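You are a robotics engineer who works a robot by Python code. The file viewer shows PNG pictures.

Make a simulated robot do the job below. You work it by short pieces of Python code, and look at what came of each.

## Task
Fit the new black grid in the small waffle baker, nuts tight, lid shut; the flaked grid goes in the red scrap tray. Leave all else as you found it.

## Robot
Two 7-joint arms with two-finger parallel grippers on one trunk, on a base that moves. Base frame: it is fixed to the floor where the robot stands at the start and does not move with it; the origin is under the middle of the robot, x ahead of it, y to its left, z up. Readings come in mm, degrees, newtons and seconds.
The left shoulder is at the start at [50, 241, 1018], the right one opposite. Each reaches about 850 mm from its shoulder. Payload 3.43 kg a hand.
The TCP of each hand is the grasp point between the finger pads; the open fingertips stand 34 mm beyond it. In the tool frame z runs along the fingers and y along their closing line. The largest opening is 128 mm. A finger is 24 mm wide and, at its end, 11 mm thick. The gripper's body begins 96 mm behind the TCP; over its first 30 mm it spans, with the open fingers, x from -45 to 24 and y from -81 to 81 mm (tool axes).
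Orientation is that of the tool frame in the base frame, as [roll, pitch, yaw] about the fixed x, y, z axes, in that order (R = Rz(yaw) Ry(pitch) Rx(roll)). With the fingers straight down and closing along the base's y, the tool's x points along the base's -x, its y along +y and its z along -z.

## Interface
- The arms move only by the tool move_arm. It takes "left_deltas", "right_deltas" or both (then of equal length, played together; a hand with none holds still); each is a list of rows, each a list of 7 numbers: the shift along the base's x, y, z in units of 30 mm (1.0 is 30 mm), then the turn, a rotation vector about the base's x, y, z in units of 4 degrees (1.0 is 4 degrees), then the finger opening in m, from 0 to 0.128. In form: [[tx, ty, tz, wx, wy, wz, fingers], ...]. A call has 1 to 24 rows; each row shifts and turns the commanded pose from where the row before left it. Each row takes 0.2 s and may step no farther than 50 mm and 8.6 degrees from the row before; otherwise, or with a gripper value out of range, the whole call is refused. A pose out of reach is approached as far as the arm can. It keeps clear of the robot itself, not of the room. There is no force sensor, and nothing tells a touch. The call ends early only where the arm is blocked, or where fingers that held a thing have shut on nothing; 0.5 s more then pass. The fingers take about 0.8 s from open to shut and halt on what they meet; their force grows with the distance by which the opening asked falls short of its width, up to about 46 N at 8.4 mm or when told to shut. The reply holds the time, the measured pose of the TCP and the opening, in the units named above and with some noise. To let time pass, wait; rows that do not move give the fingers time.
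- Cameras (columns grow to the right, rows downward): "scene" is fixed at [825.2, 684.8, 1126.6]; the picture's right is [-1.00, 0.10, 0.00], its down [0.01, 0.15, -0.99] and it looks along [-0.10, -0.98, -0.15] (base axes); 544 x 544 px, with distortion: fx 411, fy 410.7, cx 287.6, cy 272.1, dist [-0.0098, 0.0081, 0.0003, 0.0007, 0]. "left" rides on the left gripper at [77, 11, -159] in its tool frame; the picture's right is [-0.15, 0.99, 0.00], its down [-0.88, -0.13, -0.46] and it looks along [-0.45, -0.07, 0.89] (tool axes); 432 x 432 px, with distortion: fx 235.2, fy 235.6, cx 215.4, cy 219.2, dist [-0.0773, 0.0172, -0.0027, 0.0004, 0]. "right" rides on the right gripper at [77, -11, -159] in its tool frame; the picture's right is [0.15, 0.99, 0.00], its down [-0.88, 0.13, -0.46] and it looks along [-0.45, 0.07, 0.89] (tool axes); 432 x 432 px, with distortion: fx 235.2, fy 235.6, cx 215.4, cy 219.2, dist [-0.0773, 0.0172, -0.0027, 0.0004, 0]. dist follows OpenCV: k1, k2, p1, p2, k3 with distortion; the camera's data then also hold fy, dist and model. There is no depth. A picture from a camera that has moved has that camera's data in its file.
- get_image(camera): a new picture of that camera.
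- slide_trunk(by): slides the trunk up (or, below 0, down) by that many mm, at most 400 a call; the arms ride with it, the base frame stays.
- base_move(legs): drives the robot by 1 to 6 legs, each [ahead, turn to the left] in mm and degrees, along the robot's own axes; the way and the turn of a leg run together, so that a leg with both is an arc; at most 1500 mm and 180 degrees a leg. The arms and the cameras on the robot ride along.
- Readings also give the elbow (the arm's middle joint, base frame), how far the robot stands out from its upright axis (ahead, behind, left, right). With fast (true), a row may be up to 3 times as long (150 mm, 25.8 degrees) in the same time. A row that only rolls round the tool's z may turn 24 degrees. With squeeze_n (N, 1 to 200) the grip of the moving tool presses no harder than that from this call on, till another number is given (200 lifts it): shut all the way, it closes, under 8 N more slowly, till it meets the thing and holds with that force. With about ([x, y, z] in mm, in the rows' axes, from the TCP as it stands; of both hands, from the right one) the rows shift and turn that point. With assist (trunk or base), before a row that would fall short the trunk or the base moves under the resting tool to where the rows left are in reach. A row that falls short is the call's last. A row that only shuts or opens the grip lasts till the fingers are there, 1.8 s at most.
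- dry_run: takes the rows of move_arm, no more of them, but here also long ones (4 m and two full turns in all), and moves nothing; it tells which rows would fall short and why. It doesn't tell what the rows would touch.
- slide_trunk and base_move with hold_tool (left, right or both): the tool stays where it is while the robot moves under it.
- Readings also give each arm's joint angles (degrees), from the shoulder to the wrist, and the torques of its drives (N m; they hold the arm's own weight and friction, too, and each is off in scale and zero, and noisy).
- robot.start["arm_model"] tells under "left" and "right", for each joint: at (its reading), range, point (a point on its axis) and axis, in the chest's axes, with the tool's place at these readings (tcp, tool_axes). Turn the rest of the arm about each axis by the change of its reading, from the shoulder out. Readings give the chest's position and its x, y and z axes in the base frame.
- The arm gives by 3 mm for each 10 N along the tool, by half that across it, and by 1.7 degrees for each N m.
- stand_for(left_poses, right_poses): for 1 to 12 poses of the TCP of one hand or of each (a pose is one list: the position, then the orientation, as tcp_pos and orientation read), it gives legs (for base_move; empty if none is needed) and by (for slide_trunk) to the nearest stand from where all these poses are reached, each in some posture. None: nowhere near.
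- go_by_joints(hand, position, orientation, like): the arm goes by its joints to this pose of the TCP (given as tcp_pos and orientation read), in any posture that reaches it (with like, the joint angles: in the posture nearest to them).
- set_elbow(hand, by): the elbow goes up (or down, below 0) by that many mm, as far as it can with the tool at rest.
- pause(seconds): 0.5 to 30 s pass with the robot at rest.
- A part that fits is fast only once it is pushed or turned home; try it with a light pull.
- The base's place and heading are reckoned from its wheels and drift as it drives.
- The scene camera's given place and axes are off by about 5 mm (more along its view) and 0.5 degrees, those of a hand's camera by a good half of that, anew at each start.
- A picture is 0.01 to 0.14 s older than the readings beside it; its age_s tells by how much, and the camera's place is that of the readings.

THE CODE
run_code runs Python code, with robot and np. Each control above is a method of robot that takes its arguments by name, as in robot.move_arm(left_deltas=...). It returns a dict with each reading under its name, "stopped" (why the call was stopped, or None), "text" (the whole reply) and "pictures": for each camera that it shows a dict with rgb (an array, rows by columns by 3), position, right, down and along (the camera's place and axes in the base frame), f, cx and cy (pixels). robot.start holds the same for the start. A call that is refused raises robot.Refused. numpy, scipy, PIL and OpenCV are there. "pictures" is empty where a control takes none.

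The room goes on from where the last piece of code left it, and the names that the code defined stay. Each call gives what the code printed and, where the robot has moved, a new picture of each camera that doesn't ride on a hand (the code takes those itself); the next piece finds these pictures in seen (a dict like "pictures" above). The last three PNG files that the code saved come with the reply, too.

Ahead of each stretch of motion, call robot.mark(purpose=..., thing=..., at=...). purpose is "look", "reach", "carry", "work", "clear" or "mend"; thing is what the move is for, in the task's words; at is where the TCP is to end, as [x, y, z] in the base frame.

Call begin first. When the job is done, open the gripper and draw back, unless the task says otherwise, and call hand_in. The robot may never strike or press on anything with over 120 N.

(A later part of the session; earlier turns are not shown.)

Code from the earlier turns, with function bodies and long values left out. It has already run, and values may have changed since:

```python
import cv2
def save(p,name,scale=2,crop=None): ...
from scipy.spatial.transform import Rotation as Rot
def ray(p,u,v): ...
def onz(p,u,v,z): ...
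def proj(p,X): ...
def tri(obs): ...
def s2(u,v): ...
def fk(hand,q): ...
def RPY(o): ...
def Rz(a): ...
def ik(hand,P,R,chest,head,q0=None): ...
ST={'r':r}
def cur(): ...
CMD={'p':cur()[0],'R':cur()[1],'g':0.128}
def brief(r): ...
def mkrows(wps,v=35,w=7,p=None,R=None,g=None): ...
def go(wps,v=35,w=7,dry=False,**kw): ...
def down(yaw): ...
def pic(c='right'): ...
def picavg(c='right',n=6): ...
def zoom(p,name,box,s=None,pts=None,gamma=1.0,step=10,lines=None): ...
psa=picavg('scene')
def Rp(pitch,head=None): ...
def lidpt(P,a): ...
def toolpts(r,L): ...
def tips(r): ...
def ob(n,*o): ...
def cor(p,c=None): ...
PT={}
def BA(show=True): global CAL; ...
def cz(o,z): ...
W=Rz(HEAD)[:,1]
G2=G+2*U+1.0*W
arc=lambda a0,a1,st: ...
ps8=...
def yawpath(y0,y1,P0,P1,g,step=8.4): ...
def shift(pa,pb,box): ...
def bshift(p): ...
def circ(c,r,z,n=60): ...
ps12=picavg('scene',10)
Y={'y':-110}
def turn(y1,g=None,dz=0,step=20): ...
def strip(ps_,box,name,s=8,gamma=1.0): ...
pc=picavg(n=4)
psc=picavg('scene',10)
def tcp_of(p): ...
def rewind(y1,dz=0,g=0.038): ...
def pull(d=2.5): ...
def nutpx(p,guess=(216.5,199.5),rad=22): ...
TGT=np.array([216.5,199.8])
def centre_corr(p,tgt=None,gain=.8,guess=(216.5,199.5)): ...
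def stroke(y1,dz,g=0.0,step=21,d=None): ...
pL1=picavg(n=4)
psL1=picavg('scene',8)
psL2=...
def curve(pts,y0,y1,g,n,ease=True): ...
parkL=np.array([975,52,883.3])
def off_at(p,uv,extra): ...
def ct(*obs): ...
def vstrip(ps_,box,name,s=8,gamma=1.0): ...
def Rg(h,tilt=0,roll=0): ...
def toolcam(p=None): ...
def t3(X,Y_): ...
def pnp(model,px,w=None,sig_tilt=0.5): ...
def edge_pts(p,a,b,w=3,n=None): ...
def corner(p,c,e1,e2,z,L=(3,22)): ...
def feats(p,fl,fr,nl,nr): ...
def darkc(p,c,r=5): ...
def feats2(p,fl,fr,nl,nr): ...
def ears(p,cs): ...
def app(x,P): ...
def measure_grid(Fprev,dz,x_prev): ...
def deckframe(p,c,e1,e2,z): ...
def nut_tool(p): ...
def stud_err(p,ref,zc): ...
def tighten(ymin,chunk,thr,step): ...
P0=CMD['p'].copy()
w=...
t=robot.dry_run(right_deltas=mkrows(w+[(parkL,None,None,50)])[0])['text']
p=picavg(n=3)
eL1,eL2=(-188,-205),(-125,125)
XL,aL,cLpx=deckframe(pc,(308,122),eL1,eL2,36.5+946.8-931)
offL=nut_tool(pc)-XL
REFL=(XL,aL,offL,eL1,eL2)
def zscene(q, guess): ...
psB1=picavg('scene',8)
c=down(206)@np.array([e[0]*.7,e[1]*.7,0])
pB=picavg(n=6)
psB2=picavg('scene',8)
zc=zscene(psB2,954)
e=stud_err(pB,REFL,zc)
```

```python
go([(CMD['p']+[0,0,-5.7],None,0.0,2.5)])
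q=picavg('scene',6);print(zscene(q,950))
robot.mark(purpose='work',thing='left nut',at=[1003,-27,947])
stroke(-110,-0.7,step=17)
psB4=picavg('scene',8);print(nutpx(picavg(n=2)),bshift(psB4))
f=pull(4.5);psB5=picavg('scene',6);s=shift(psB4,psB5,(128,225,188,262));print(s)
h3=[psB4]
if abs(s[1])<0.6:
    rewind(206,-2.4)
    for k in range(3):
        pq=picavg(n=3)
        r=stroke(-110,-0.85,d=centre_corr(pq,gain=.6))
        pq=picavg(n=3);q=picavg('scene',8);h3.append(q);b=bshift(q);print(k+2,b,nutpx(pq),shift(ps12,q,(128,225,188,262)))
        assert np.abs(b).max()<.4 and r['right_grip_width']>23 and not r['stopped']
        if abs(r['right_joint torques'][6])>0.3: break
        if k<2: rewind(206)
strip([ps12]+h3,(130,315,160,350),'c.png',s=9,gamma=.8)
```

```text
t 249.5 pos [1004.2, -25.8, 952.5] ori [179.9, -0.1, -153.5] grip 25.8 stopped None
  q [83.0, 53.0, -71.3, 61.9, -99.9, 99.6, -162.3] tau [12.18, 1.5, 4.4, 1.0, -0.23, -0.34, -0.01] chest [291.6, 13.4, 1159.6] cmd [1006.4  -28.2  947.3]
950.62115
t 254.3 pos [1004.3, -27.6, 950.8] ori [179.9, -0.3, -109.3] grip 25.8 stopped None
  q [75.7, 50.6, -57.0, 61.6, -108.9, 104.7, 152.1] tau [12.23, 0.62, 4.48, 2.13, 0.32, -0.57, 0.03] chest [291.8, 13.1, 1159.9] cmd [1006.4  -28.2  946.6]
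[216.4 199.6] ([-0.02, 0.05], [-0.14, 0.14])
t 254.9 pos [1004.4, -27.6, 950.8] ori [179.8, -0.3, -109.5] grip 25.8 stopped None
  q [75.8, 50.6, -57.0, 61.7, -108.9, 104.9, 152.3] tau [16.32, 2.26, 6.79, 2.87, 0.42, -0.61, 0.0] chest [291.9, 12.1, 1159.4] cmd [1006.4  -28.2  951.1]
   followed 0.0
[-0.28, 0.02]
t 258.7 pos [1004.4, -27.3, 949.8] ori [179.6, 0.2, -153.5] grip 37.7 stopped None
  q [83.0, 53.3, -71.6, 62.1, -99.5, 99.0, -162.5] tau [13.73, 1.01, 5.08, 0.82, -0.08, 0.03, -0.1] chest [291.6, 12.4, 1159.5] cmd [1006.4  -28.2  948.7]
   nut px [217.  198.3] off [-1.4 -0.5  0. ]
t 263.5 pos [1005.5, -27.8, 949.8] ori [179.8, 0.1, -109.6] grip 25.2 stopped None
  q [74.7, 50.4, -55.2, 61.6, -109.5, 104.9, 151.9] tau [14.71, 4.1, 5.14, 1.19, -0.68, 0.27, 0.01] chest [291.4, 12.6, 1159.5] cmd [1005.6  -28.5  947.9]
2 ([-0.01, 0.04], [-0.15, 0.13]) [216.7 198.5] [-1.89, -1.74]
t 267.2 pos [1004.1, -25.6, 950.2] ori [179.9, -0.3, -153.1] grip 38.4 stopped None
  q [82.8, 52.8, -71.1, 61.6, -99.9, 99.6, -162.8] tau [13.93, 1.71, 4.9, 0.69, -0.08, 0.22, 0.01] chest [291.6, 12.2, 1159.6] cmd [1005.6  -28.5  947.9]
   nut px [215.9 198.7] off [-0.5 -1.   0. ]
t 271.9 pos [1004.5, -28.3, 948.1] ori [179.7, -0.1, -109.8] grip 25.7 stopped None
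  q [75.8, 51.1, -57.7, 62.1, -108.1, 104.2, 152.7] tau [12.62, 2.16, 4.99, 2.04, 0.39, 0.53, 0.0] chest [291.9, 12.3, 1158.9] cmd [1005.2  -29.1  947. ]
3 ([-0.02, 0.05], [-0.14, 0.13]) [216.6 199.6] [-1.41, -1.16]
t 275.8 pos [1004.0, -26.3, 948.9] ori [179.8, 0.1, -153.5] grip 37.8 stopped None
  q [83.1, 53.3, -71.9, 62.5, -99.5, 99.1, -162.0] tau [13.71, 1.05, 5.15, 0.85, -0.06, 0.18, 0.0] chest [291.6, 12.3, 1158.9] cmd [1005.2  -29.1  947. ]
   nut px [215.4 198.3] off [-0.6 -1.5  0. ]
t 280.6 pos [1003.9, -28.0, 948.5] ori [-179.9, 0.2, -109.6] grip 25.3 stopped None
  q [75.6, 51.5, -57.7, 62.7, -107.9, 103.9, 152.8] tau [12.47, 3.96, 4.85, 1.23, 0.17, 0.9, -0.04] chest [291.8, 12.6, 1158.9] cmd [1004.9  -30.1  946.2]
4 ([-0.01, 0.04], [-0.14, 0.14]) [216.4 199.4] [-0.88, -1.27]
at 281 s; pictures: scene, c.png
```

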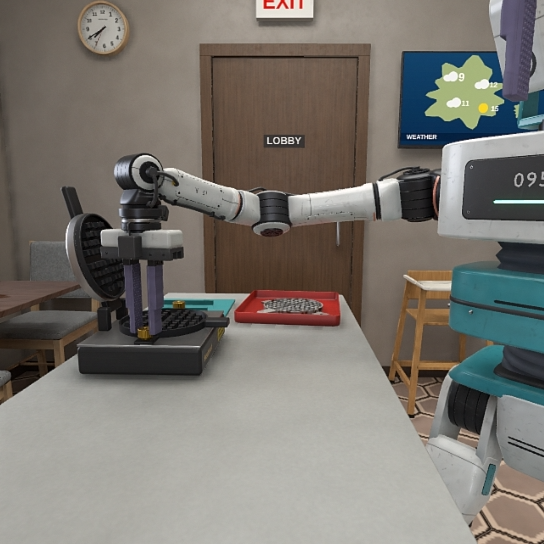

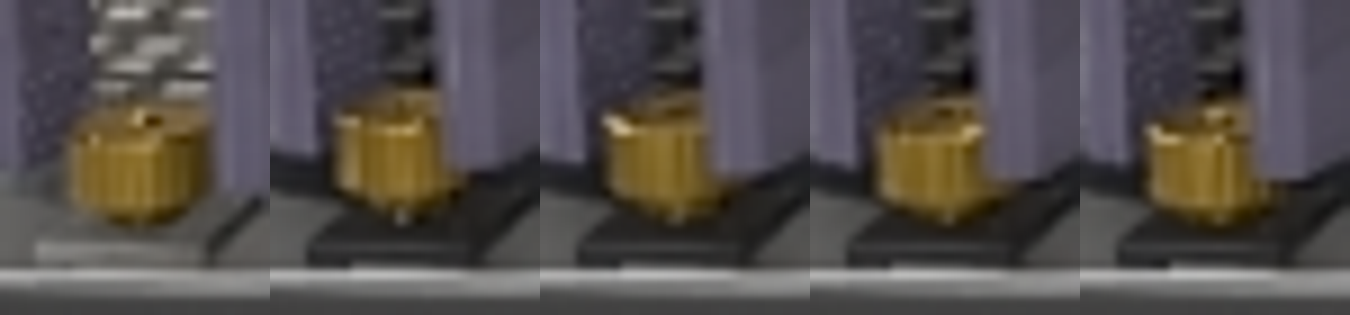

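```python
rewind(206,-0.6)
pq=picavg(n=3);print(zscene(picavg('scene',4),946));d=centre_corr(pq,gain=.5)
go(([(CMD['p']+d,None,None)] if np.linalg.norm(d)>.4 else [])+[(None,None,0.0)])
print(nutpx(picavg(n=3)))
r=turn(106,0.0,step=17);print(nutpx(picavg(n=3)))
seq=[];sq=[];cnt=0
while Y['y']>-80:
    r=turn(Y['y']-(26 if cnt==0 else 11),0.0,step=13 if cnt==0 else 5.5);tau=r['right_joint torques'][6];lag=(r['right_orientation'][2]-Y['y']+180)%360-180
    p=picavg(n=4);seq.append(p);q=picavg('scene',8);sq.append(q);b=bshift(q);print('   yaw',Y['y'],'lag',round(lag,1),'tau7',tau,b,nutpx(p))
    if tau>0.12 or cnt: cnt+=1
    if cnt>=5 or tau>0.9 or r['stopped'] or np.abs(b).max()>.4: break
strip(seq[-5:],(192,172,242,222),'a.png',s=6)
strip([ps12]+sq[-4:],(130,315,160,350),'c.png',s=9,gamma=.8)
```

```text
t 284.7 pos [1003.9, -28.4, 948.3] ori [179.9, -0.1, -153.5] grip 38.5 stopped None
  q [82.8, 53.6, -71.8, 62.6, -99.5, 98.9, -162.2] tau [13.12, 1.98, 5.33, 1.19, 0.07, 0.0, -0.09] chest [291.6, 12.4, 1158.9] cmd [1004.9  -30.1  945.6]
947.0435
   nut px [217.2 200.3] off [0.1 0.8 0. ]
t 285.4 pos [1003.7, -28.4, 948.6] ori [179.8, 0.0, -153.4] grip 25.8 stopped None
  q [82.8, 53.5, -71.8, 62.6, -99.4, 98.8, -162.2] tau [13.3, 2.16, 4.95, 0.51, -0.5, 0.28, 0.02] chest [291.5, 12.5, 1158.9] cmd [1004.9  -30.1  945.6]
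[216.4 200.3]
t 287.1 pos [1004.2, -26.6, 946.9] ori [179.7, -0.2, 106.4] grip 25.8 stopped None
  q [80.6, 53.0, -67.7, 62.9, -102.0, 100.1, -62.0] tau [13.2, 4.25, 5.18, 0.27, -0.43, 0.89, 0.02] chest [292.2, 12.8, 1158.9] cmd [1004.9  -30.1  945.6]
[216.5 200.1]
t 288.0 pos [1004.7, -26.5, 946.8] ori [179.7, -0.2, 80.1] grip 25.8 stopped None
  q [80.0, 52.8, -66.5, 62.8, -102.8, 100.5, -35.8] tau [13.3, 4.1, 4.82, 1.37, -0.35, 1.27, 0.02] chest [292.3, 12.8, 1158.9] cmd [1004.9  -30.1  945.6]
   yaw 80 lag 0.1 tau7 0.02 ([-0.02, 0.06], [-0.13, 0.1]) [216.4 200.1]
t 288.9 pos [1004.0, -26.0, 946.9] ori [179.7, -0.5, 54.1] grip 25.8 stopped None
  q [79.2, 52.8, -65.2, 63.1, -103.5, 100.7, -9.9] tau [12.26, 3.89, 4.77, 1.22, -0.15, 1.11, 0.01] chest [292.2, 12.8, 1158.9] cmd [1004.9  -30.1  945.6]
   yaw 54 lag 0.1 tau7 0.01 ([-0.02, 0.04], [-0.14, 0.1]) [216.3 200. ]
t 289.6 pos [1004.3, -26.3, 946.9] ori [179.8, -0.5, 28.5] grip 25.8 stopped None
  q [78.6, 52.5, -63.9, 63.0, -104.4, 101.3, 15.5] tau [12.84, 4.64, 4.99, 1.24, -0.29, 1.25, 0.08] chest [292.3, 12.8, 1158.9] cmd [1004.9  -30.1  945.6]
   yaw 28 lag 0.5 tau7 0.08 ([-0.01, 0.04], [-0.11, 0.11]) [216.5 200.2]
t 290.4 pos [1004.4, -28.1, 947.2] ori [-179.9, -0.3, 2.4] grip 25.6 stopped None
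  q [77.8, 52.3, -62.5, 63.0, -105.1, 102.0, 41.6] tau [14.49, 3.93, 5.32, 0.72, -0.37, 0.59, -0.03] chest [292.0, 12.7, 1158.9] cmd [1004.9  -30.1  945.6]
   yaw 2 lag 0.4 tau7 -0.03 ([0.0, 0.06], [-0.12, 0.1]) [216.7 198.1]
t 291.2 pos [1004.7, -27.8, 947.3] ori [-179.9, 0.0, -22.6] grip 25.3 stopped None
  q [77.1, 52.0, -61.0, 62.8, -105.9, 102.6, 66.3] tau [14.09, 5.03, 5.19, 0.24, -0.79, 0.82, 0.47] chest [292.2, 12.8, 1158.9] cmd [1004.9  -30.1  945.6]
   yaw -24 lag 1.4 tau7 0.47 ([-0.01, 0.06], [-0.11, 0.12]) [216.7 198.1]
t 292.0 pos [1004.9, -27.7, 947.4] ori [-179.9, -0.2, -34.4] grip 25.8 stopped None
  q [76.8, 51.8, -60.4, 62.8, -106.5, 102.8, 78.0] tau [13.18, 4.76, 4.31, 0.81, -0.68, 1.07, 0.28] chest [292.0, 12.8, 1158.9] cmd [1004.9  -30.1  945.6]
   yaw -35 lag 0.6 tau7 0.28 ([-0.02, 0.06], [-0.11, 0.11]) [216.5 198.3]
t 292.8 pos [1003.2, -27.1, 946.6] ori [-179.9, 0.0, -45.9] grip 25.4 stopped None
  q [77.7, 52.0, -62.1, 62.5, -105.4, 102.3, 89.6] tau [13.15, 3.59, 4.93, 1.13, -0.5, 0.6, 0.04] chest [292.0, 12.6, 1158.5] cmd [1004.9  -30.1  945.6]
   yaw -46 lag 0.1 tau7 0.04 ([-0.02, 0.05], [-0.12, 0.11]) [216.5 198.3]
t 293.5 pos [1003.4, -27.1, 946.8] ori [179.9, -0.2, -55.9] grip 25.7 stopped None
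  q [77.5, 51.9, -61.5, 62.5, -105.8, 102.6, 99.6] tau [13.25, 4.56, 5.3, 1.16, -0.12, 0.99, 0.47] chest [292.3, 12.8, 1158.5] cmd [1004.9  -30.1  945.6]
   yaw -57 lag 1.1 tau7 0.47 ([-0.02, 0.05], [-0.12, 0.11]) [216.5 198.5]
t 294.3 pos [1004.2, -27.2, 947.5] ori [-179.7, 0.0, -67.8] grip 25.8 stopped None
  q [77.1, 51.9, -60.8, 62.7, -106.3, 102.8, 111.2] tau [11.93, 3.29, 4.52, 1.71, 0.41, 1.24, 0.21] chest [292.3, 12.6, 1158.6] cmd [1004.9  -30.1  945.6]
   yaw -68 lag 0.2 tau7 0.21 ([-0.01, 0.05], [-0.11, 0.09]) [216.5 199.1]
at 294 s; pictures: scene, a.png, c.png
```

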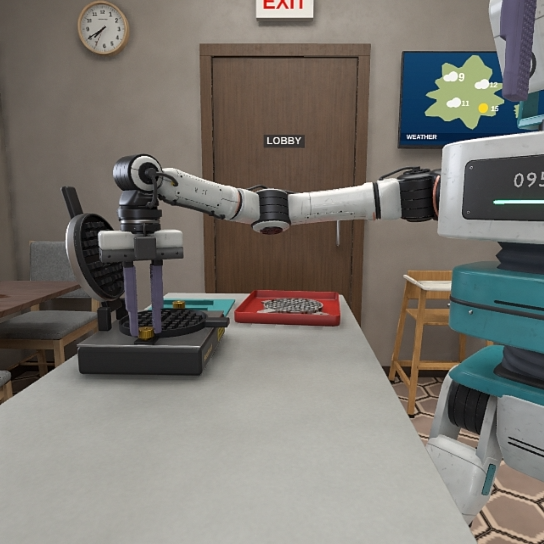

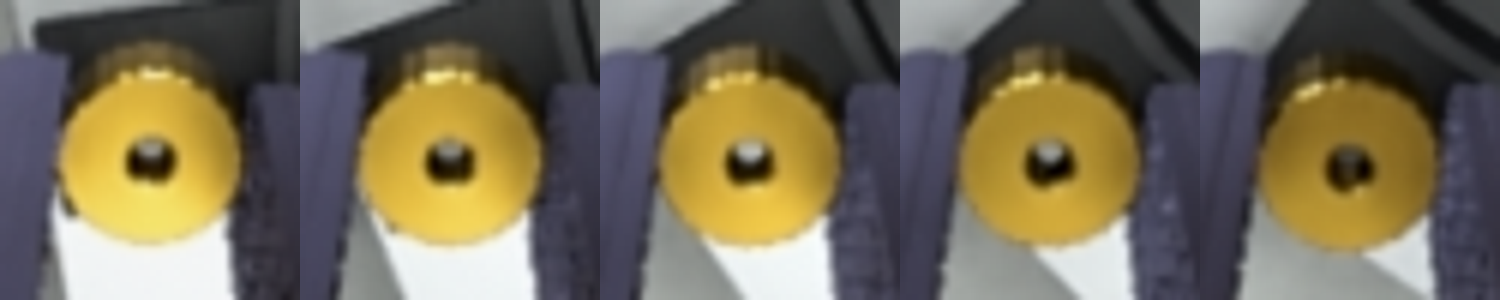

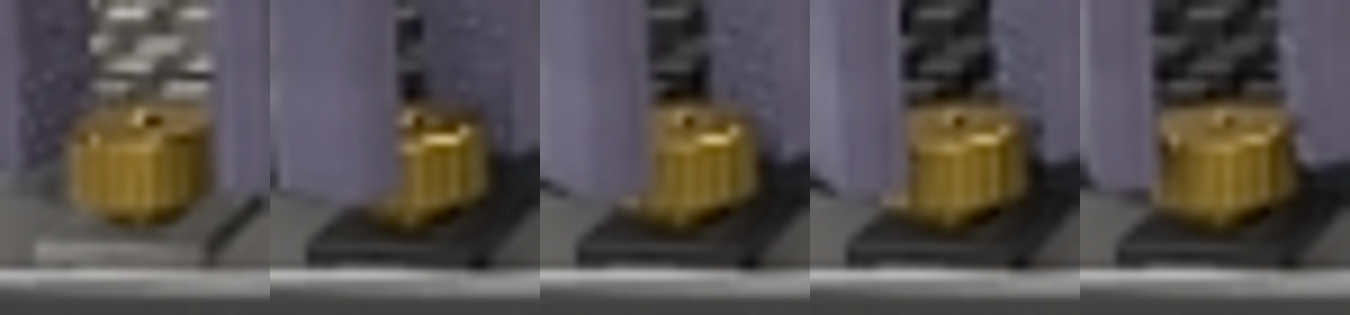

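```python
robot.mark(purpose='clear',thing='left nut',at=[1005,-30,975])
go([(None,None,0.046)])
R0=Rp(55);LOFF=np.array([2.0,-1.0,-2.0])
Lq=np.array([-2,0,18.])
GL=lidpt(G2,104)+LOFF
grasp=GL-R0@Lq;pre=grasp-45*R0[:,2]
P0=CMD['p'].copy();n=18
w=curve([P0+[0,0,24],(1000,-36,1030),(1003,-70,1120),(1055,-125,1192),pre],0,0,0.052,n)
ts=np.arange(1,n+1)/n
w2=[]
for x,t in zip(w,ts):
    yaw=Y['y']+(173.9-Y['y'])*min(1,t/0.78);pit=90-35*np.clip((t-0.45)/0.5,0,1)
    w2.append((x[0],Rot.from_rotvec(-W*np.radians(90-pit)).as_matrix()@down(yaw),0.046 if t<.2 else 0.054,150,25.7))
chk=w2+[(grasp,R0,None,150)]+[(lidpt(G2,a)+LOFF-R0@Lq,R0,None,150) for a in (80,55,30,0)]
t=robot.dry_run(right_deltas=mkrows(chk)[0])['text'];print(t)
if 'short' not in t:
    robot.mark(purpose='reach',thing='lid handle',at=list(grasp))
    go(w2,fast=True)
    pC=picavg(n=4);rC=ST['r'];psC=picavg('scene',12);print(bshift(psC))
    zoom(cor(pC),'a.png',(100,60,340,290),gamma=.7,pts=tips(rC)+[lidpt(PT[k],104) for k in('hOL','hOR','hIL','hIR')]+toolpts(rC,[(-2,0,63)]))
    zoom(cor(psC),'b.png',(20,130,260,390),s=4,gamma=.8,pts=tips(rC)+[lidpt(PT[k],104) for k in('hOL','hIL')])
    vstrip([ps8,psC],(105,288,240,350),'c.png',s=9,gamma=.8)
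```

```text
t 295.2 pos [1002.6, -29.5, 947.3] ori [179.7, 0.1, -67.7] grip 45.8 stopped None
  q [77.1, 51.8, -60.8, 62.1, -106.0, 103.1, 110.9] tau [13.94, 1.9, 4.92, 1.38, 0.02, 0.14, -0.1] chest [291.8, 12.5, 1158.6] cmd [1004.9  -30.1  945.6]
every row is in reach
t 299.1 pos [1121.7, -143.1, 1202.8] ori [180.0, 34.7, 174.5] grip 53.8 stopped None
  q [119.3, 56.8, -89.7, 52.8, -112.7, 90.6, -148.0] tau [11.74, -4.99, 4.39, 0.99, -0.42, -0.49, 0.0] chest [292.0, 12.6, 1158.7] cmd [1122.8 -144.7 1200.1]
([-0.02, -0.03], [-0.03, 0.01])
a.png scale 4
b.png scale 4
at 299 s; pictures: scene, a.png, b.png, c.png
```

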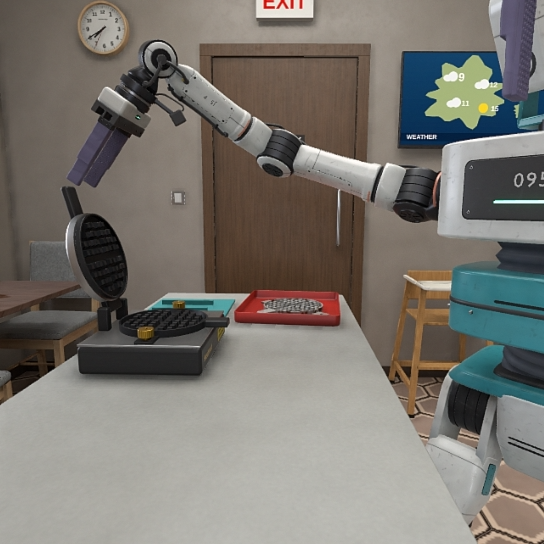

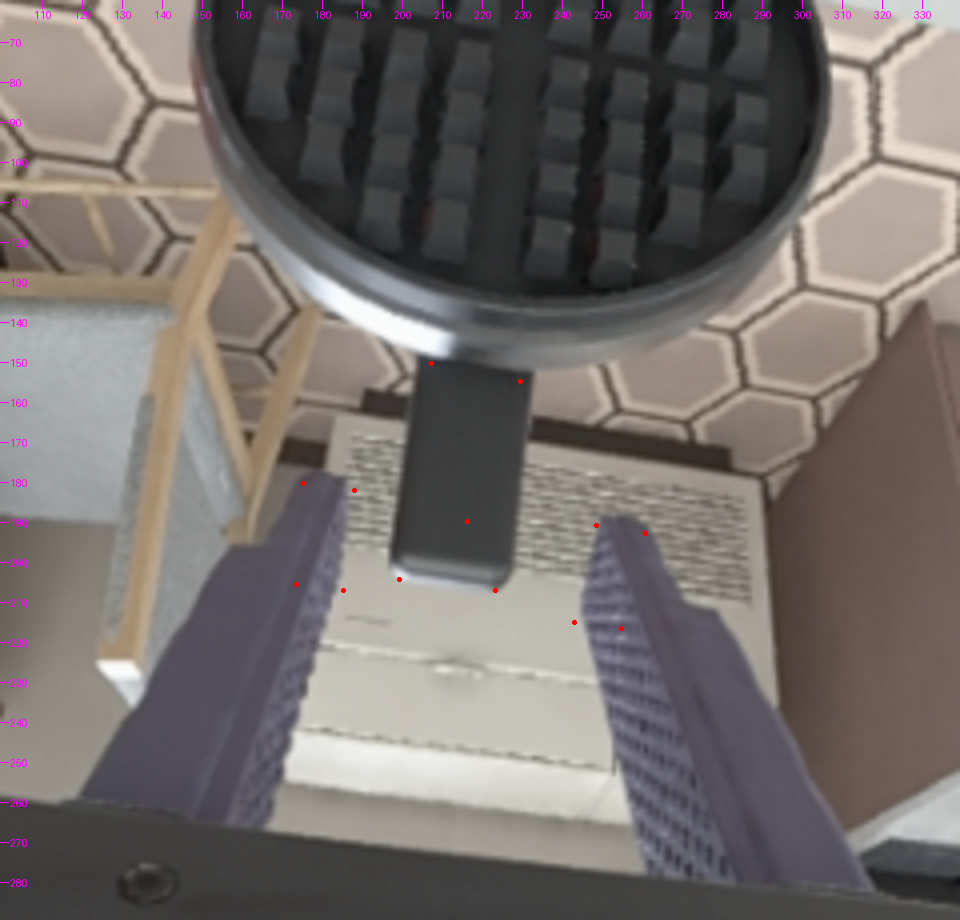

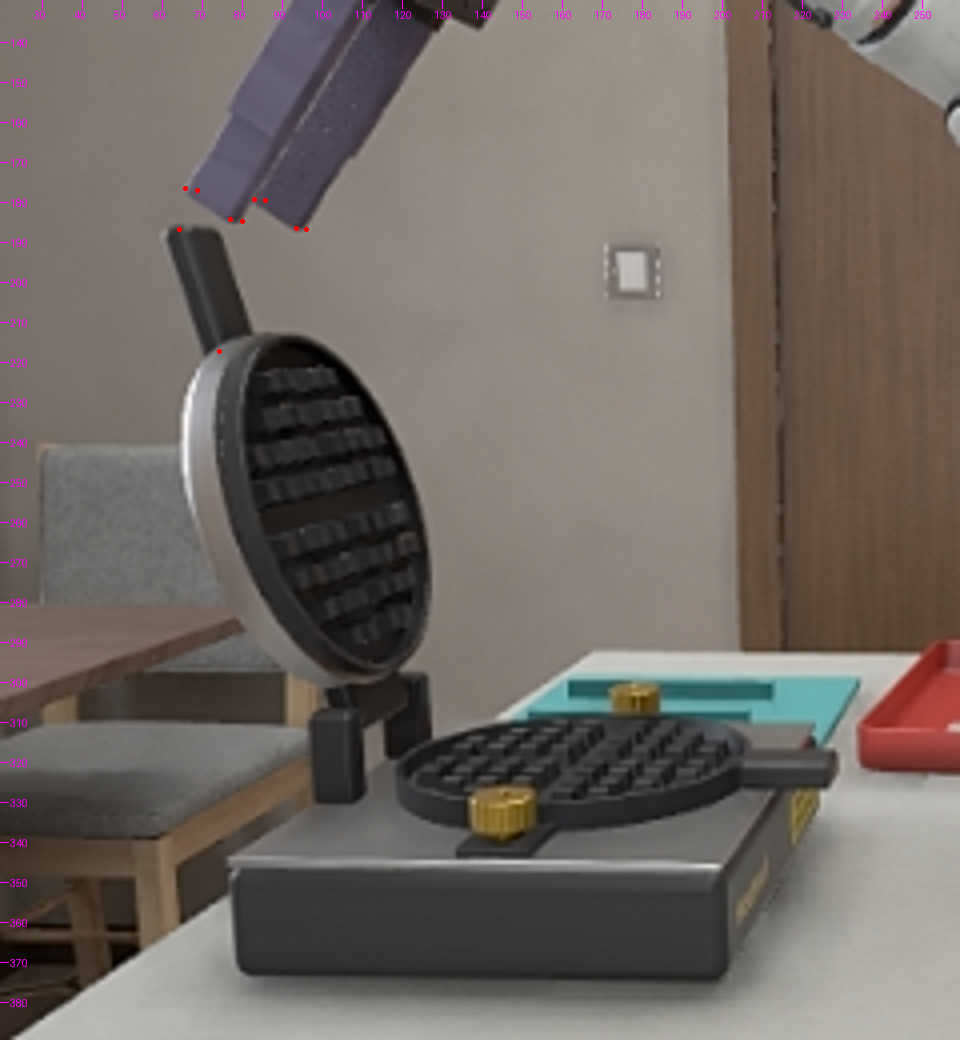

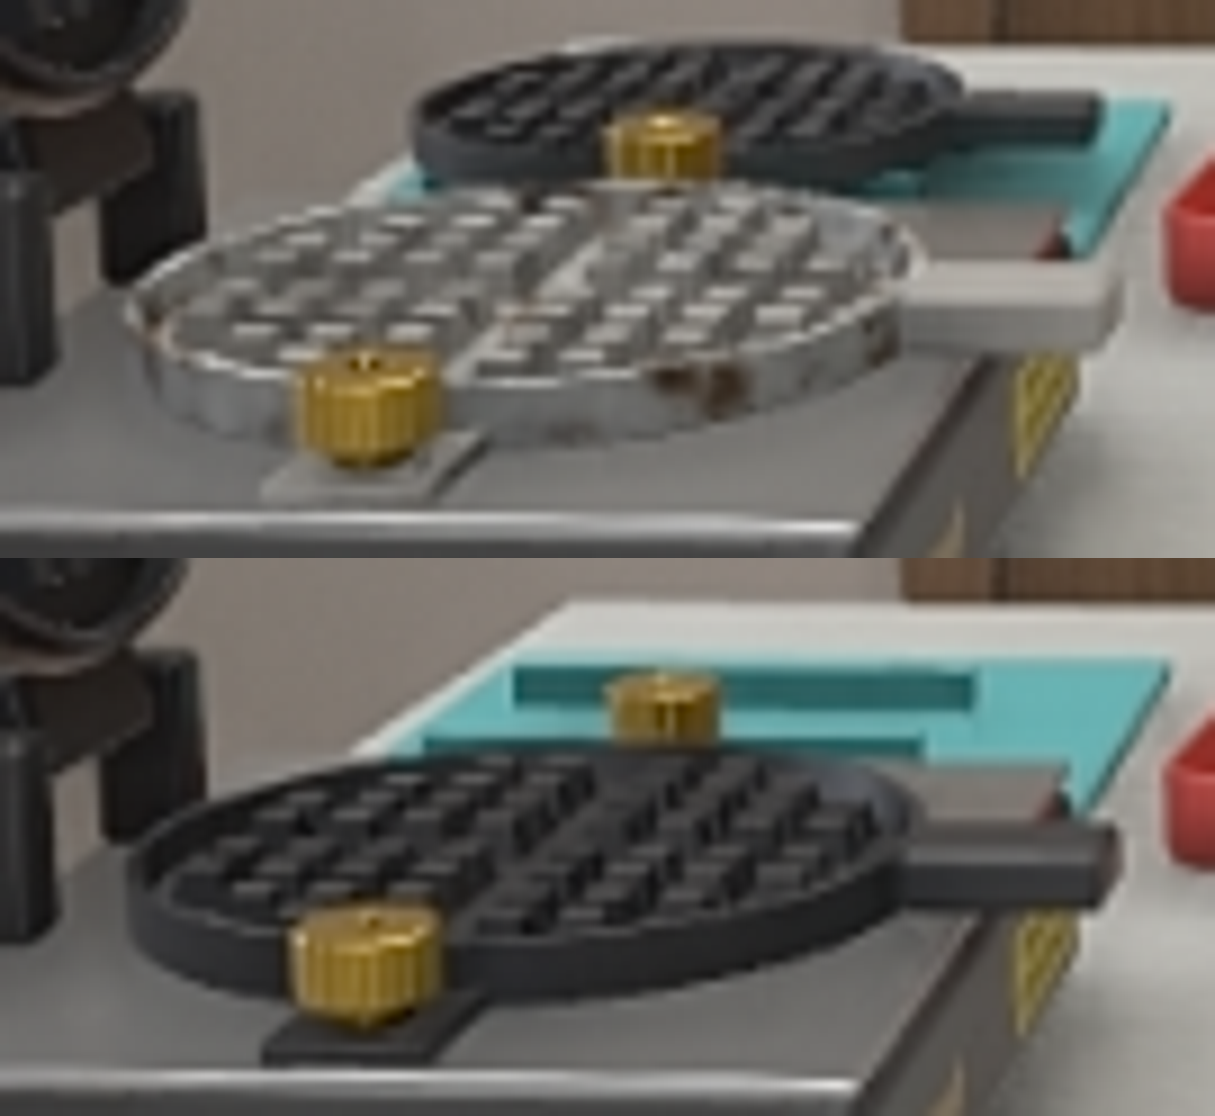

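```python
def lidtcp(a): return lidpt(G2,a)+LOFF-R0@Lq-2.0*W*(a/105)
go([(lidtcp(105),R0,0.046,15),(None,None,0.0)],squeeze_n=14)
pD=picavg(n=2)
if ST['r']['right_grip_width']>28:
    robot.mark(purpose='work',thing='lid',at=list(lidtcp(0)))
    go([(lidtcp(a),R0,0.0,45) for a in [103,100]+list(np.arange(96,39,-4))])
    pE=picavg(n=2);rE=ST['r'];psE=picavg('scene',4);print(bshift(psE))
    strip([pD,pE],(160,130,280,250),'a.png',s=5,gamma=.7)
    zoom(cor(psE),'b.png',(60,170,280,390),s=5,gamma=.8,pts=tips(rE)+[lidpt(PT[k],40) for k in('hOL','hIL')])
```

```text
t 301.5 pos [1149.8, -148.0, 1165.3] ori [180.0, 34.9, 174.2] grip 32.1 stopped None
  q [114.4, 55.5, -90.0, 46.6, -112.2, 83.9, -150.2] tau [12.27, -2.68, 3.92, 0.35, -0.9, -0.22, -0.09] chest [291.9, 12.8, 1158.7] cmd [1152.  -149.9 1162.1]
t 305.3 pos [916.0, -121.7, 1104.4] ori [-179.9, 35.5, 174.0] grip 32.1 stopped None
  q [116.8, 85.2, -89.9, 121.1, -109.5, 102.9, -109.1] tau [5.61, -2.77, 5.26, -2.15, -0.71, 0.85, -0.21] chest [292.0, 14.3, 1160.1] cmd [ 916.2 -123.4 1099.6]
([0.06, -0.04], [-0.03, 0.14])
b.png scale 5
at 305 s; pictures: scene, a.png, b.png
```

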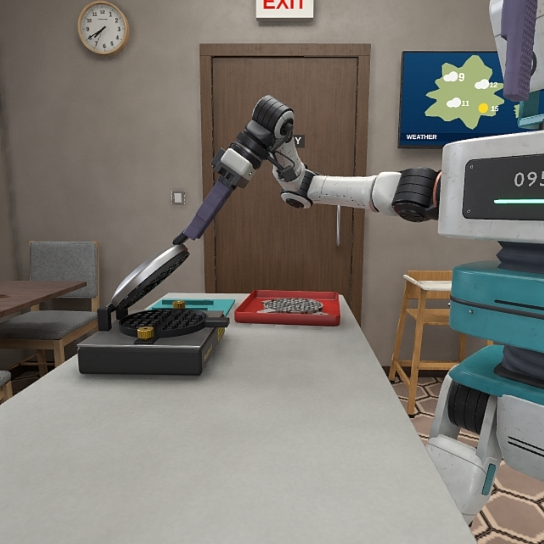

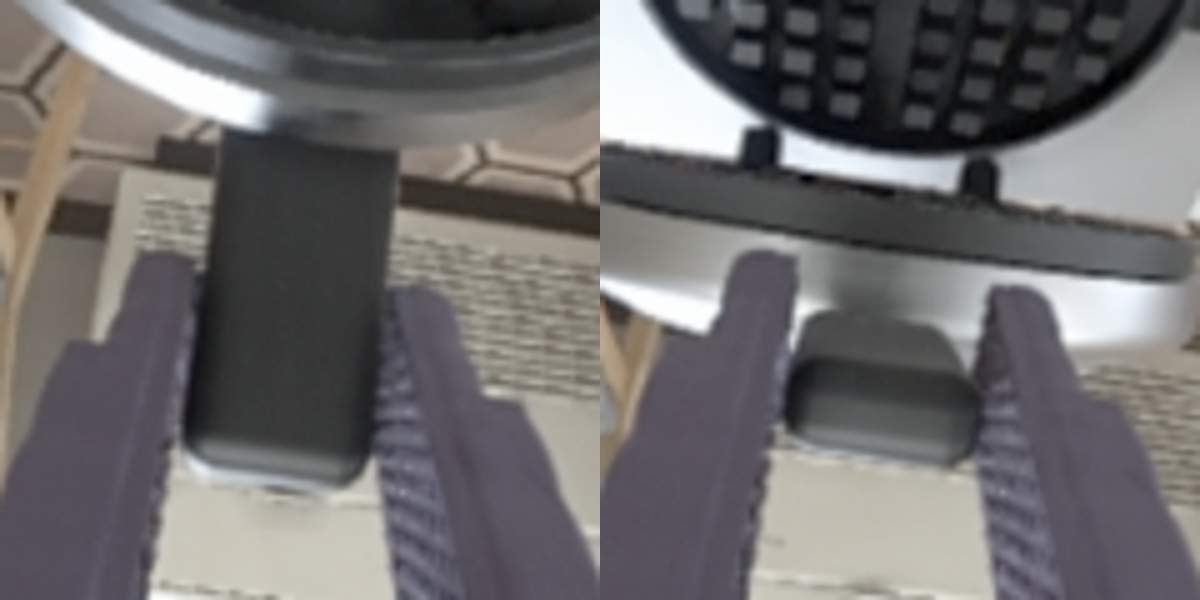

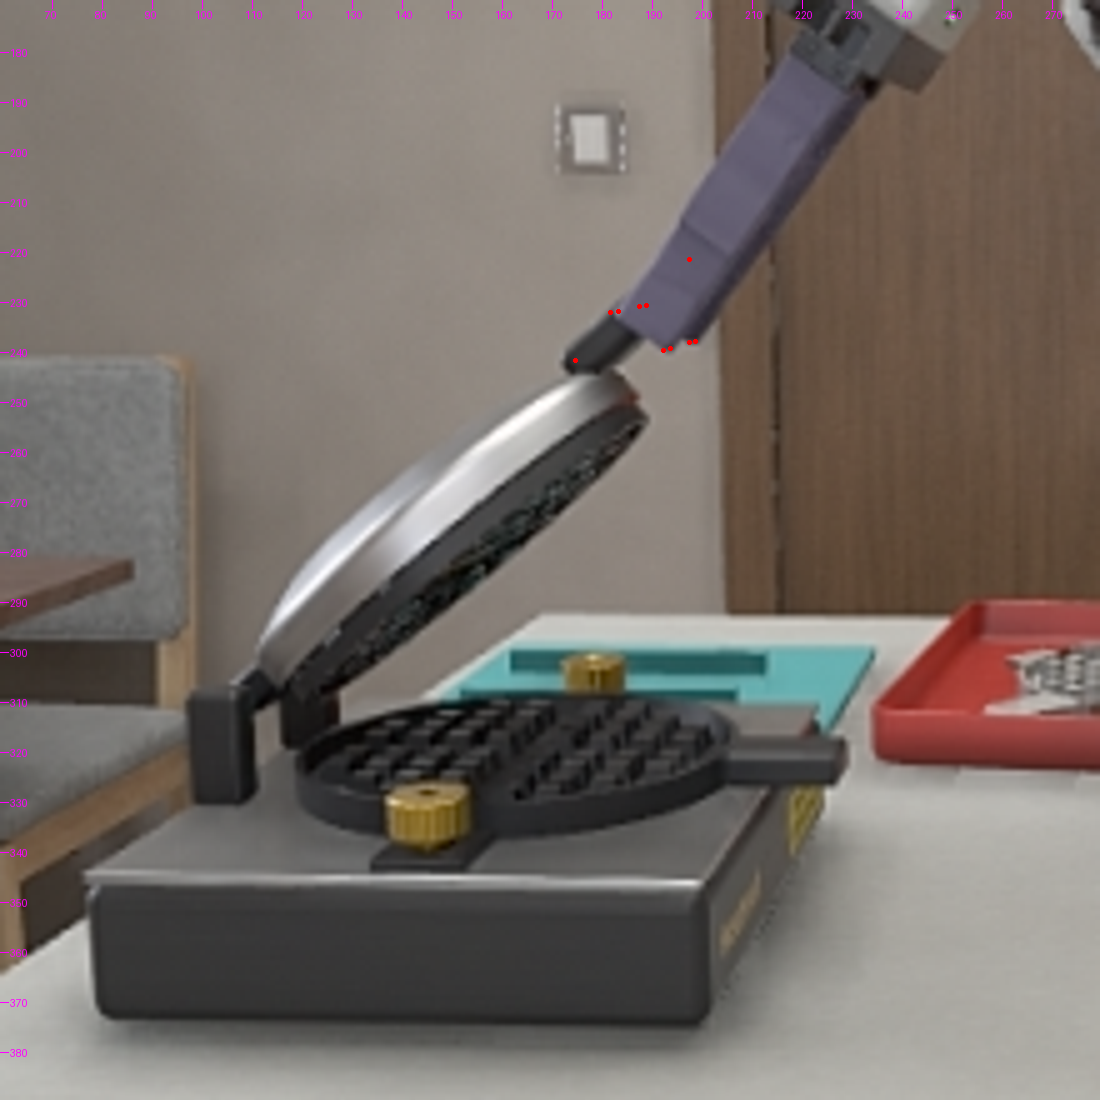

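```python
go([(lidtcp(a),R0,0.0,45) for a in list(np.arange(36,7,-4))+[5,3,1.5,0.5,-0.5]])
psF=picavg('scene',8);print(bshift(psF),'lid',shift(psa,psF,(118,296,185,322)))
vstrip([psa,psF],(90,280,245,350),'c.png',s=7,gamma=.8);save(pic(),'r.png',2)
```

```text
t 308.2 pos [853.3, -115.8, 957.1] ori [180.0, 35.1, 173.8] grip 32.1 stopped None
  q [98.7, 92.9, -101.0, 139.7, -127.2, 88.9, -89.5] tau [4.86, -0.48, 5.72, -0.82, -1.06, 0.18, -0.2] chest [291.8, 13.8, 1160.0] cmd [ 856.1 -116.2  953.6]
([0.13, -0.09], [0.18, -0.04]) lid [-1.13, -1.71]
at 308 s; pictures: scene, c.png, r.png
```

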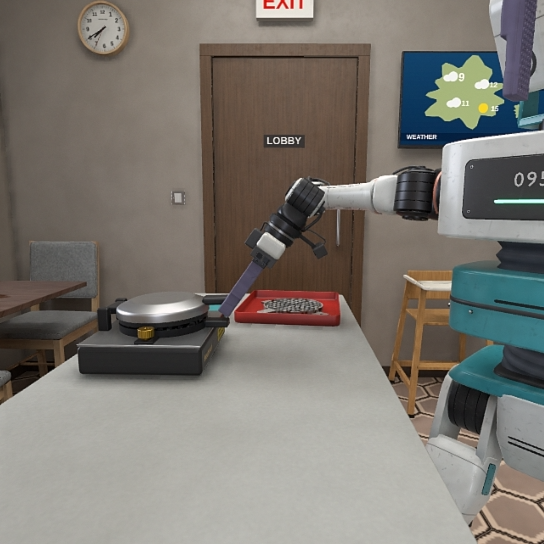

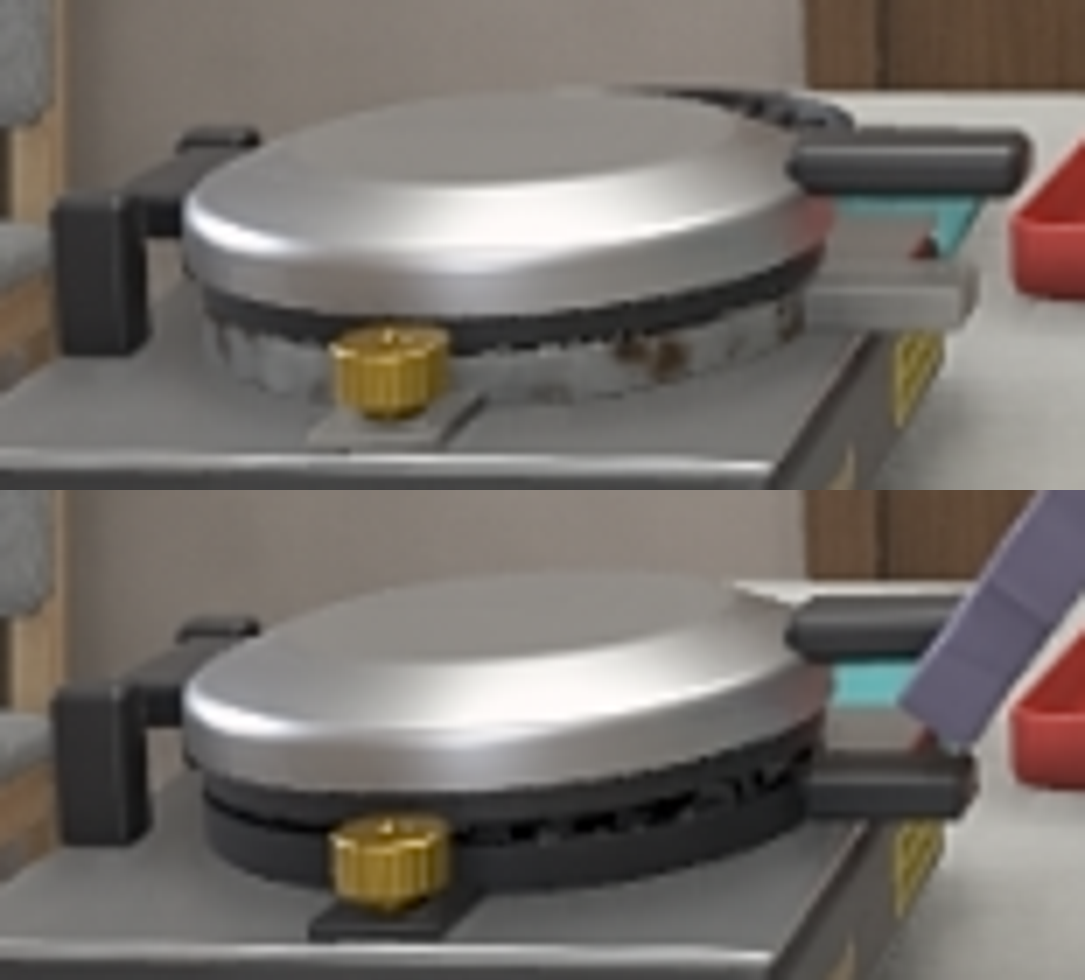

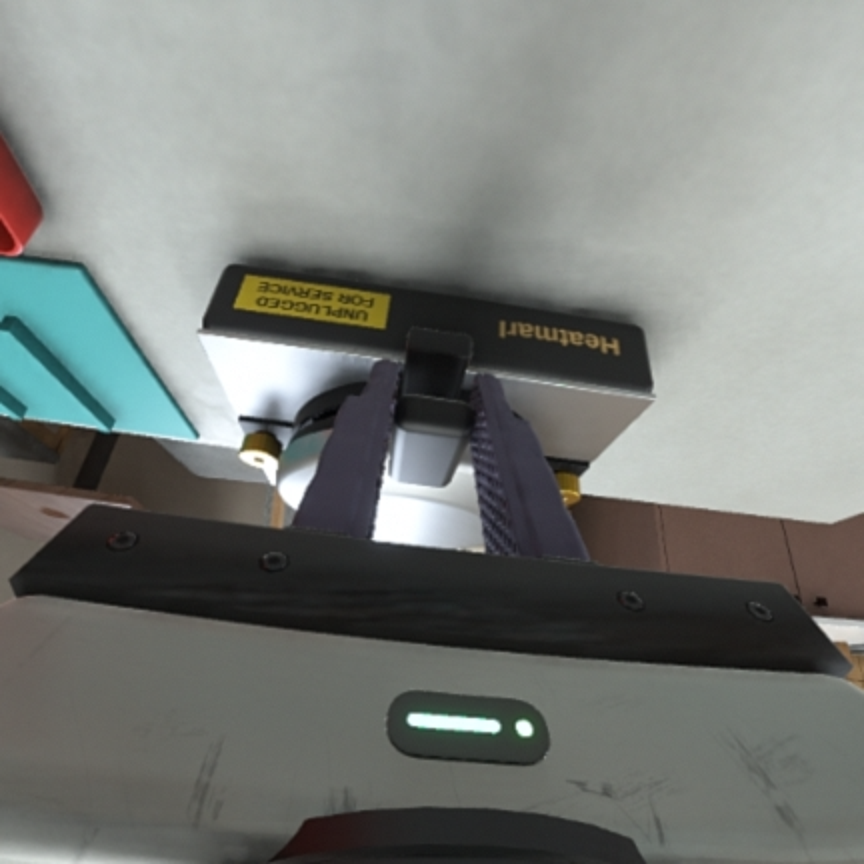

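```python
go([(CMD['p']+[0,0,-11],None,0.0,2.8)])
psF=picavg('scene',8);print(bshift(psF),'lid',shift(psa,psF,(118,296,185,322)))
vstrip([psa,psF],(90,280,245,350),'c.png',s=7,gamma=.8);save(pic(),'r.png',2)
```

```text
t 309.2 pos [853.5, -115.4, 948.0] ori [179.9, 35.2, 173.8] grip 31.7 stopped None
  q [97.4, 92.8, -101.9, 139.6, -128.8, 87.7, -88.6] tau [2.36, -0.89, 3.83, -0.95, -0.62, -0.24, -0.19] chest [289.6, 14.1, 1158.7] cmd [ 856.1 -116.2  942.6]
([0.13, -0.08], [0.16, -0.02]) lid [0.15, -0.01]
at 309 s; pictures: scene, c.png, r.png
```

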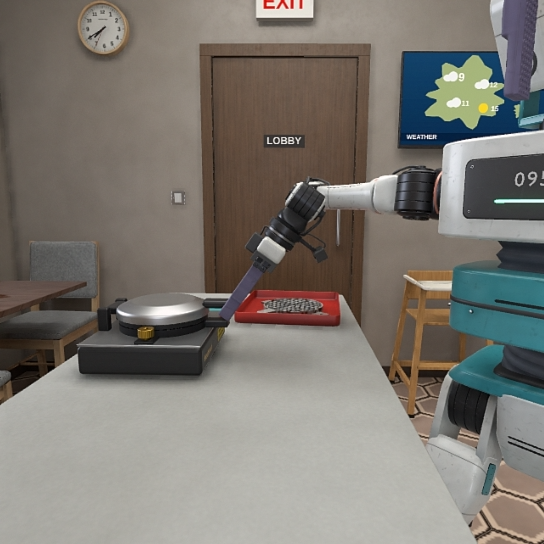

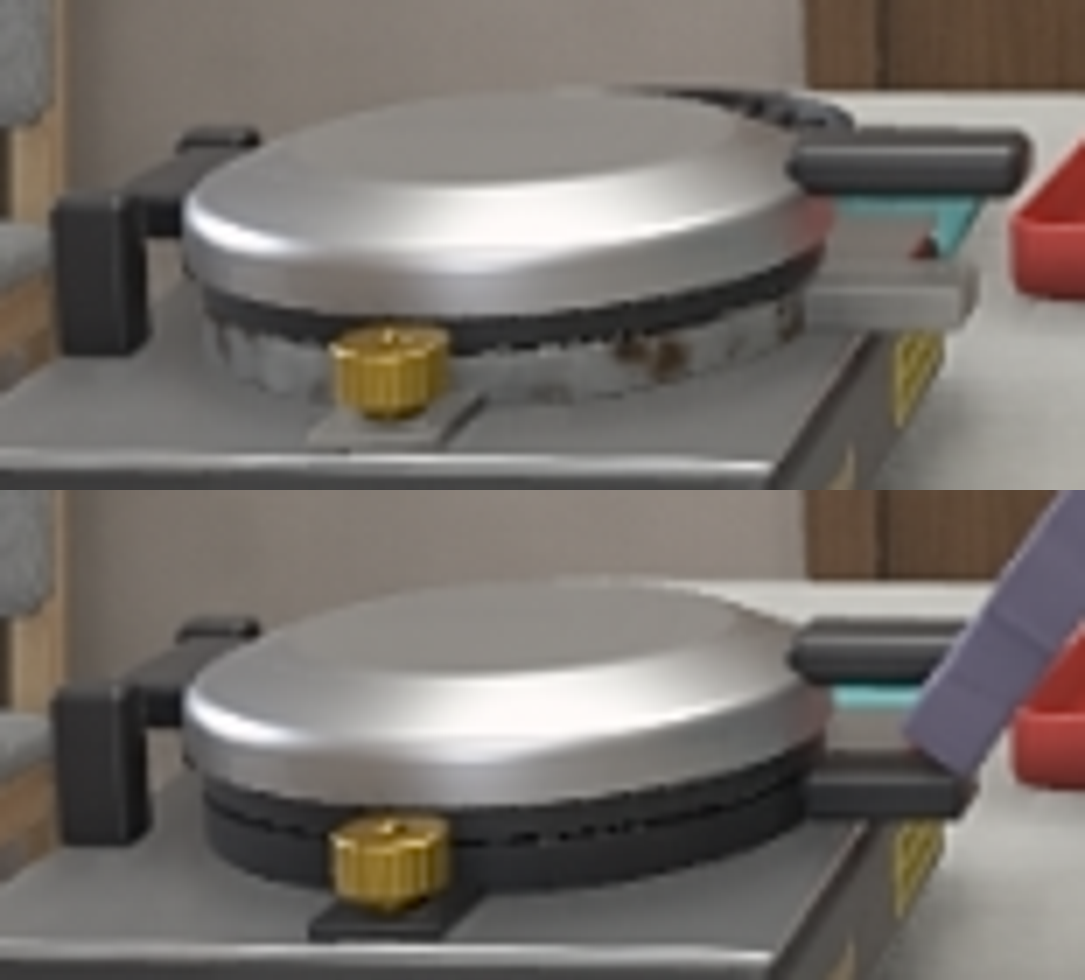

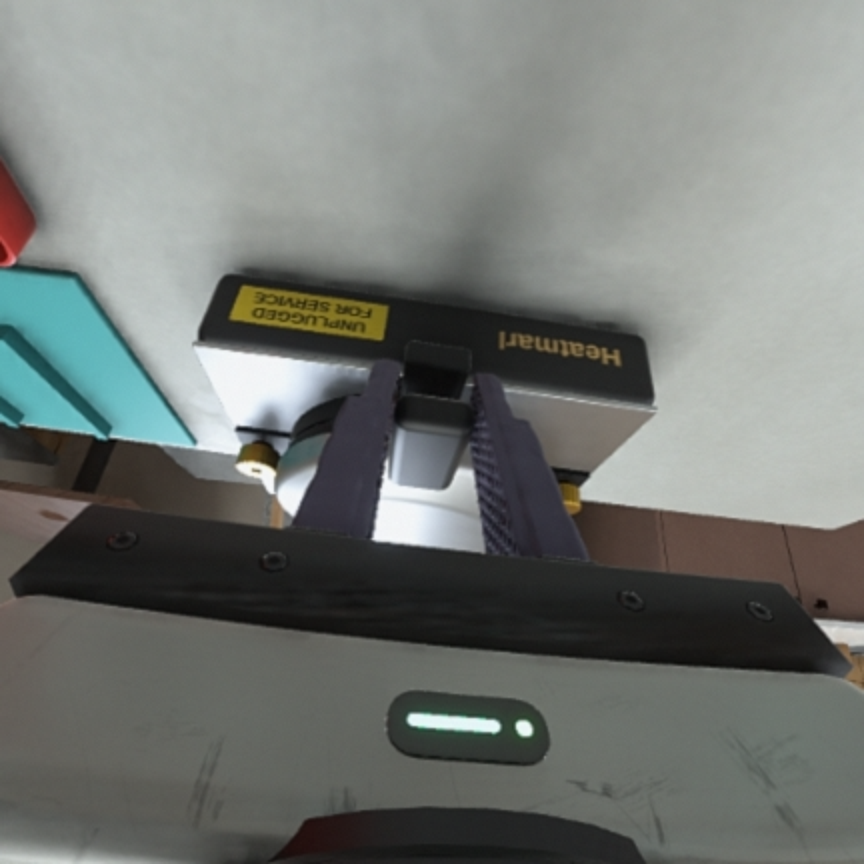

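```python
w=[(None,None,0.07),(CMD['p']+[-8,1,30],Rp(60),0.07,18),((825,-112,1030),Rp(74),0.1),((790,-105,1085),Rp(88),0.128,25)]
t=robot.dry_run(right_deltas=mkrows(w)[0])['text'];print(t)
if 'short' not in t:
    robot.mark(purpose='clear',thing='lid',at=[790,-105,1085])
    go(w,squeeze_n=200)
psZ=picavg('scene',10);print(bshift(psZ),'lid',shift(psa,psZ,(118,296,185,322)),'tray',shift(psa,psZ,(230,313,345,330)))
vstrip([psa,psZ],(70,275,350,385),'c.png',s=4,gamma=.8);save(picavg(n=3),'r.png',2)
```

```text
every row is in reach
t 311.7 pos [789.9, -104.9, 1086.9] ori [179.6, 2.2, 174.5] grip 128.1 stopped None
  q [121.5, 82.3, -90.3, 118.0, -72.9, 114.2, -98.7] tau [5.32, -4.52, 4.91, -1.18, -0.09, 0.01, -0.03] chest [291.8, 13.9, 1159.2] cmd [ 790. -105. 1085.]
([0.12, -0.04], [0.16, -0.03]) lid [0.12, -0.01] tray [0.01, -0.01]
at 312 s; pictures: scene, c.png, r.png
```

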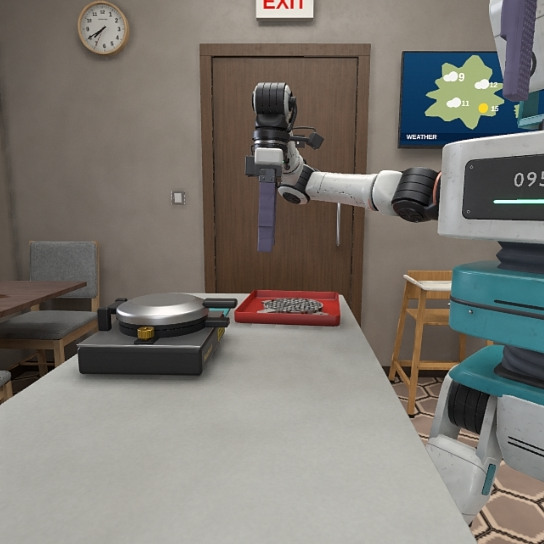

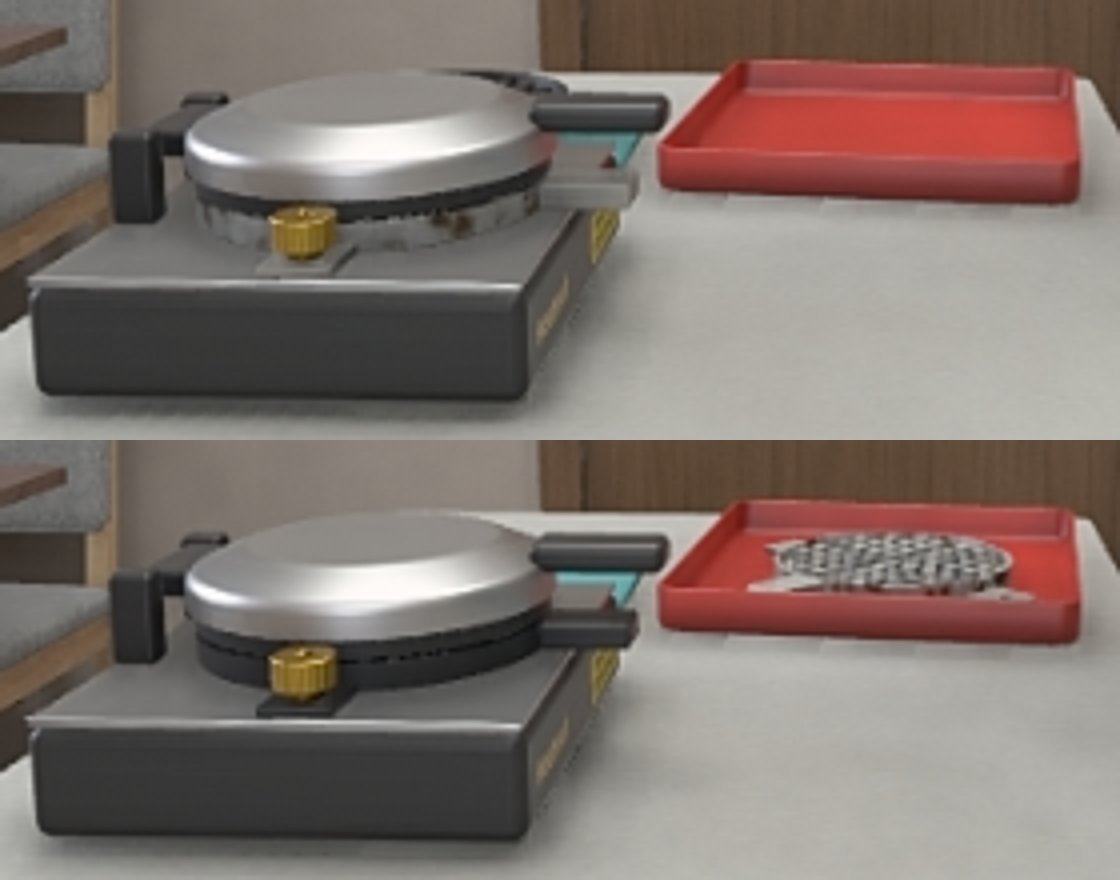

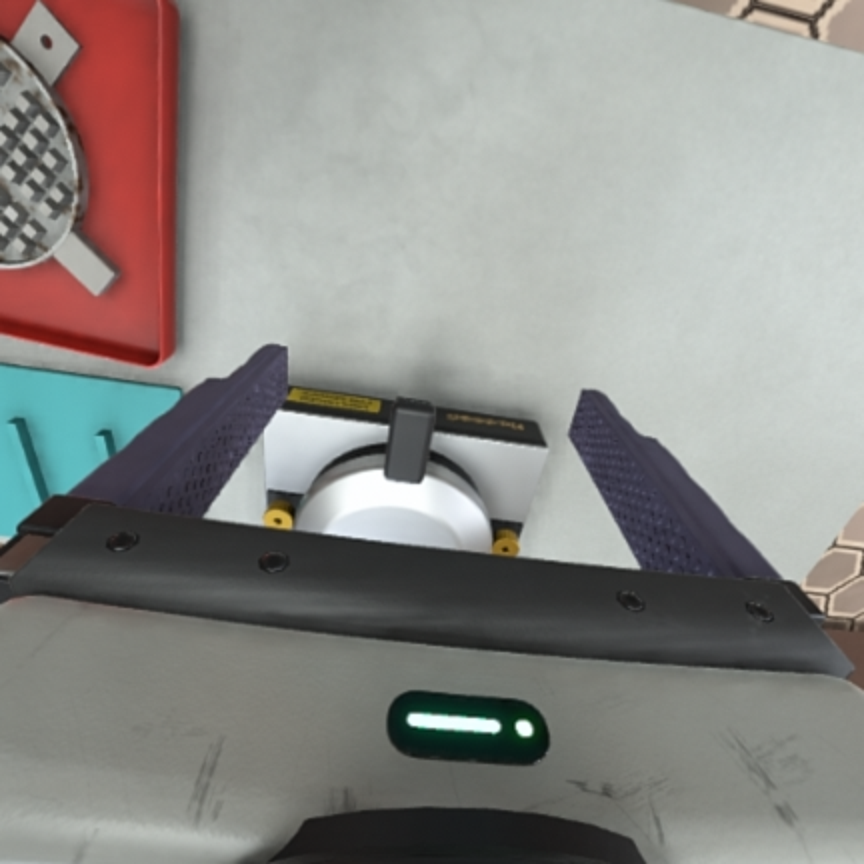

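Request:
hand_in()

```text
Handed in.
```

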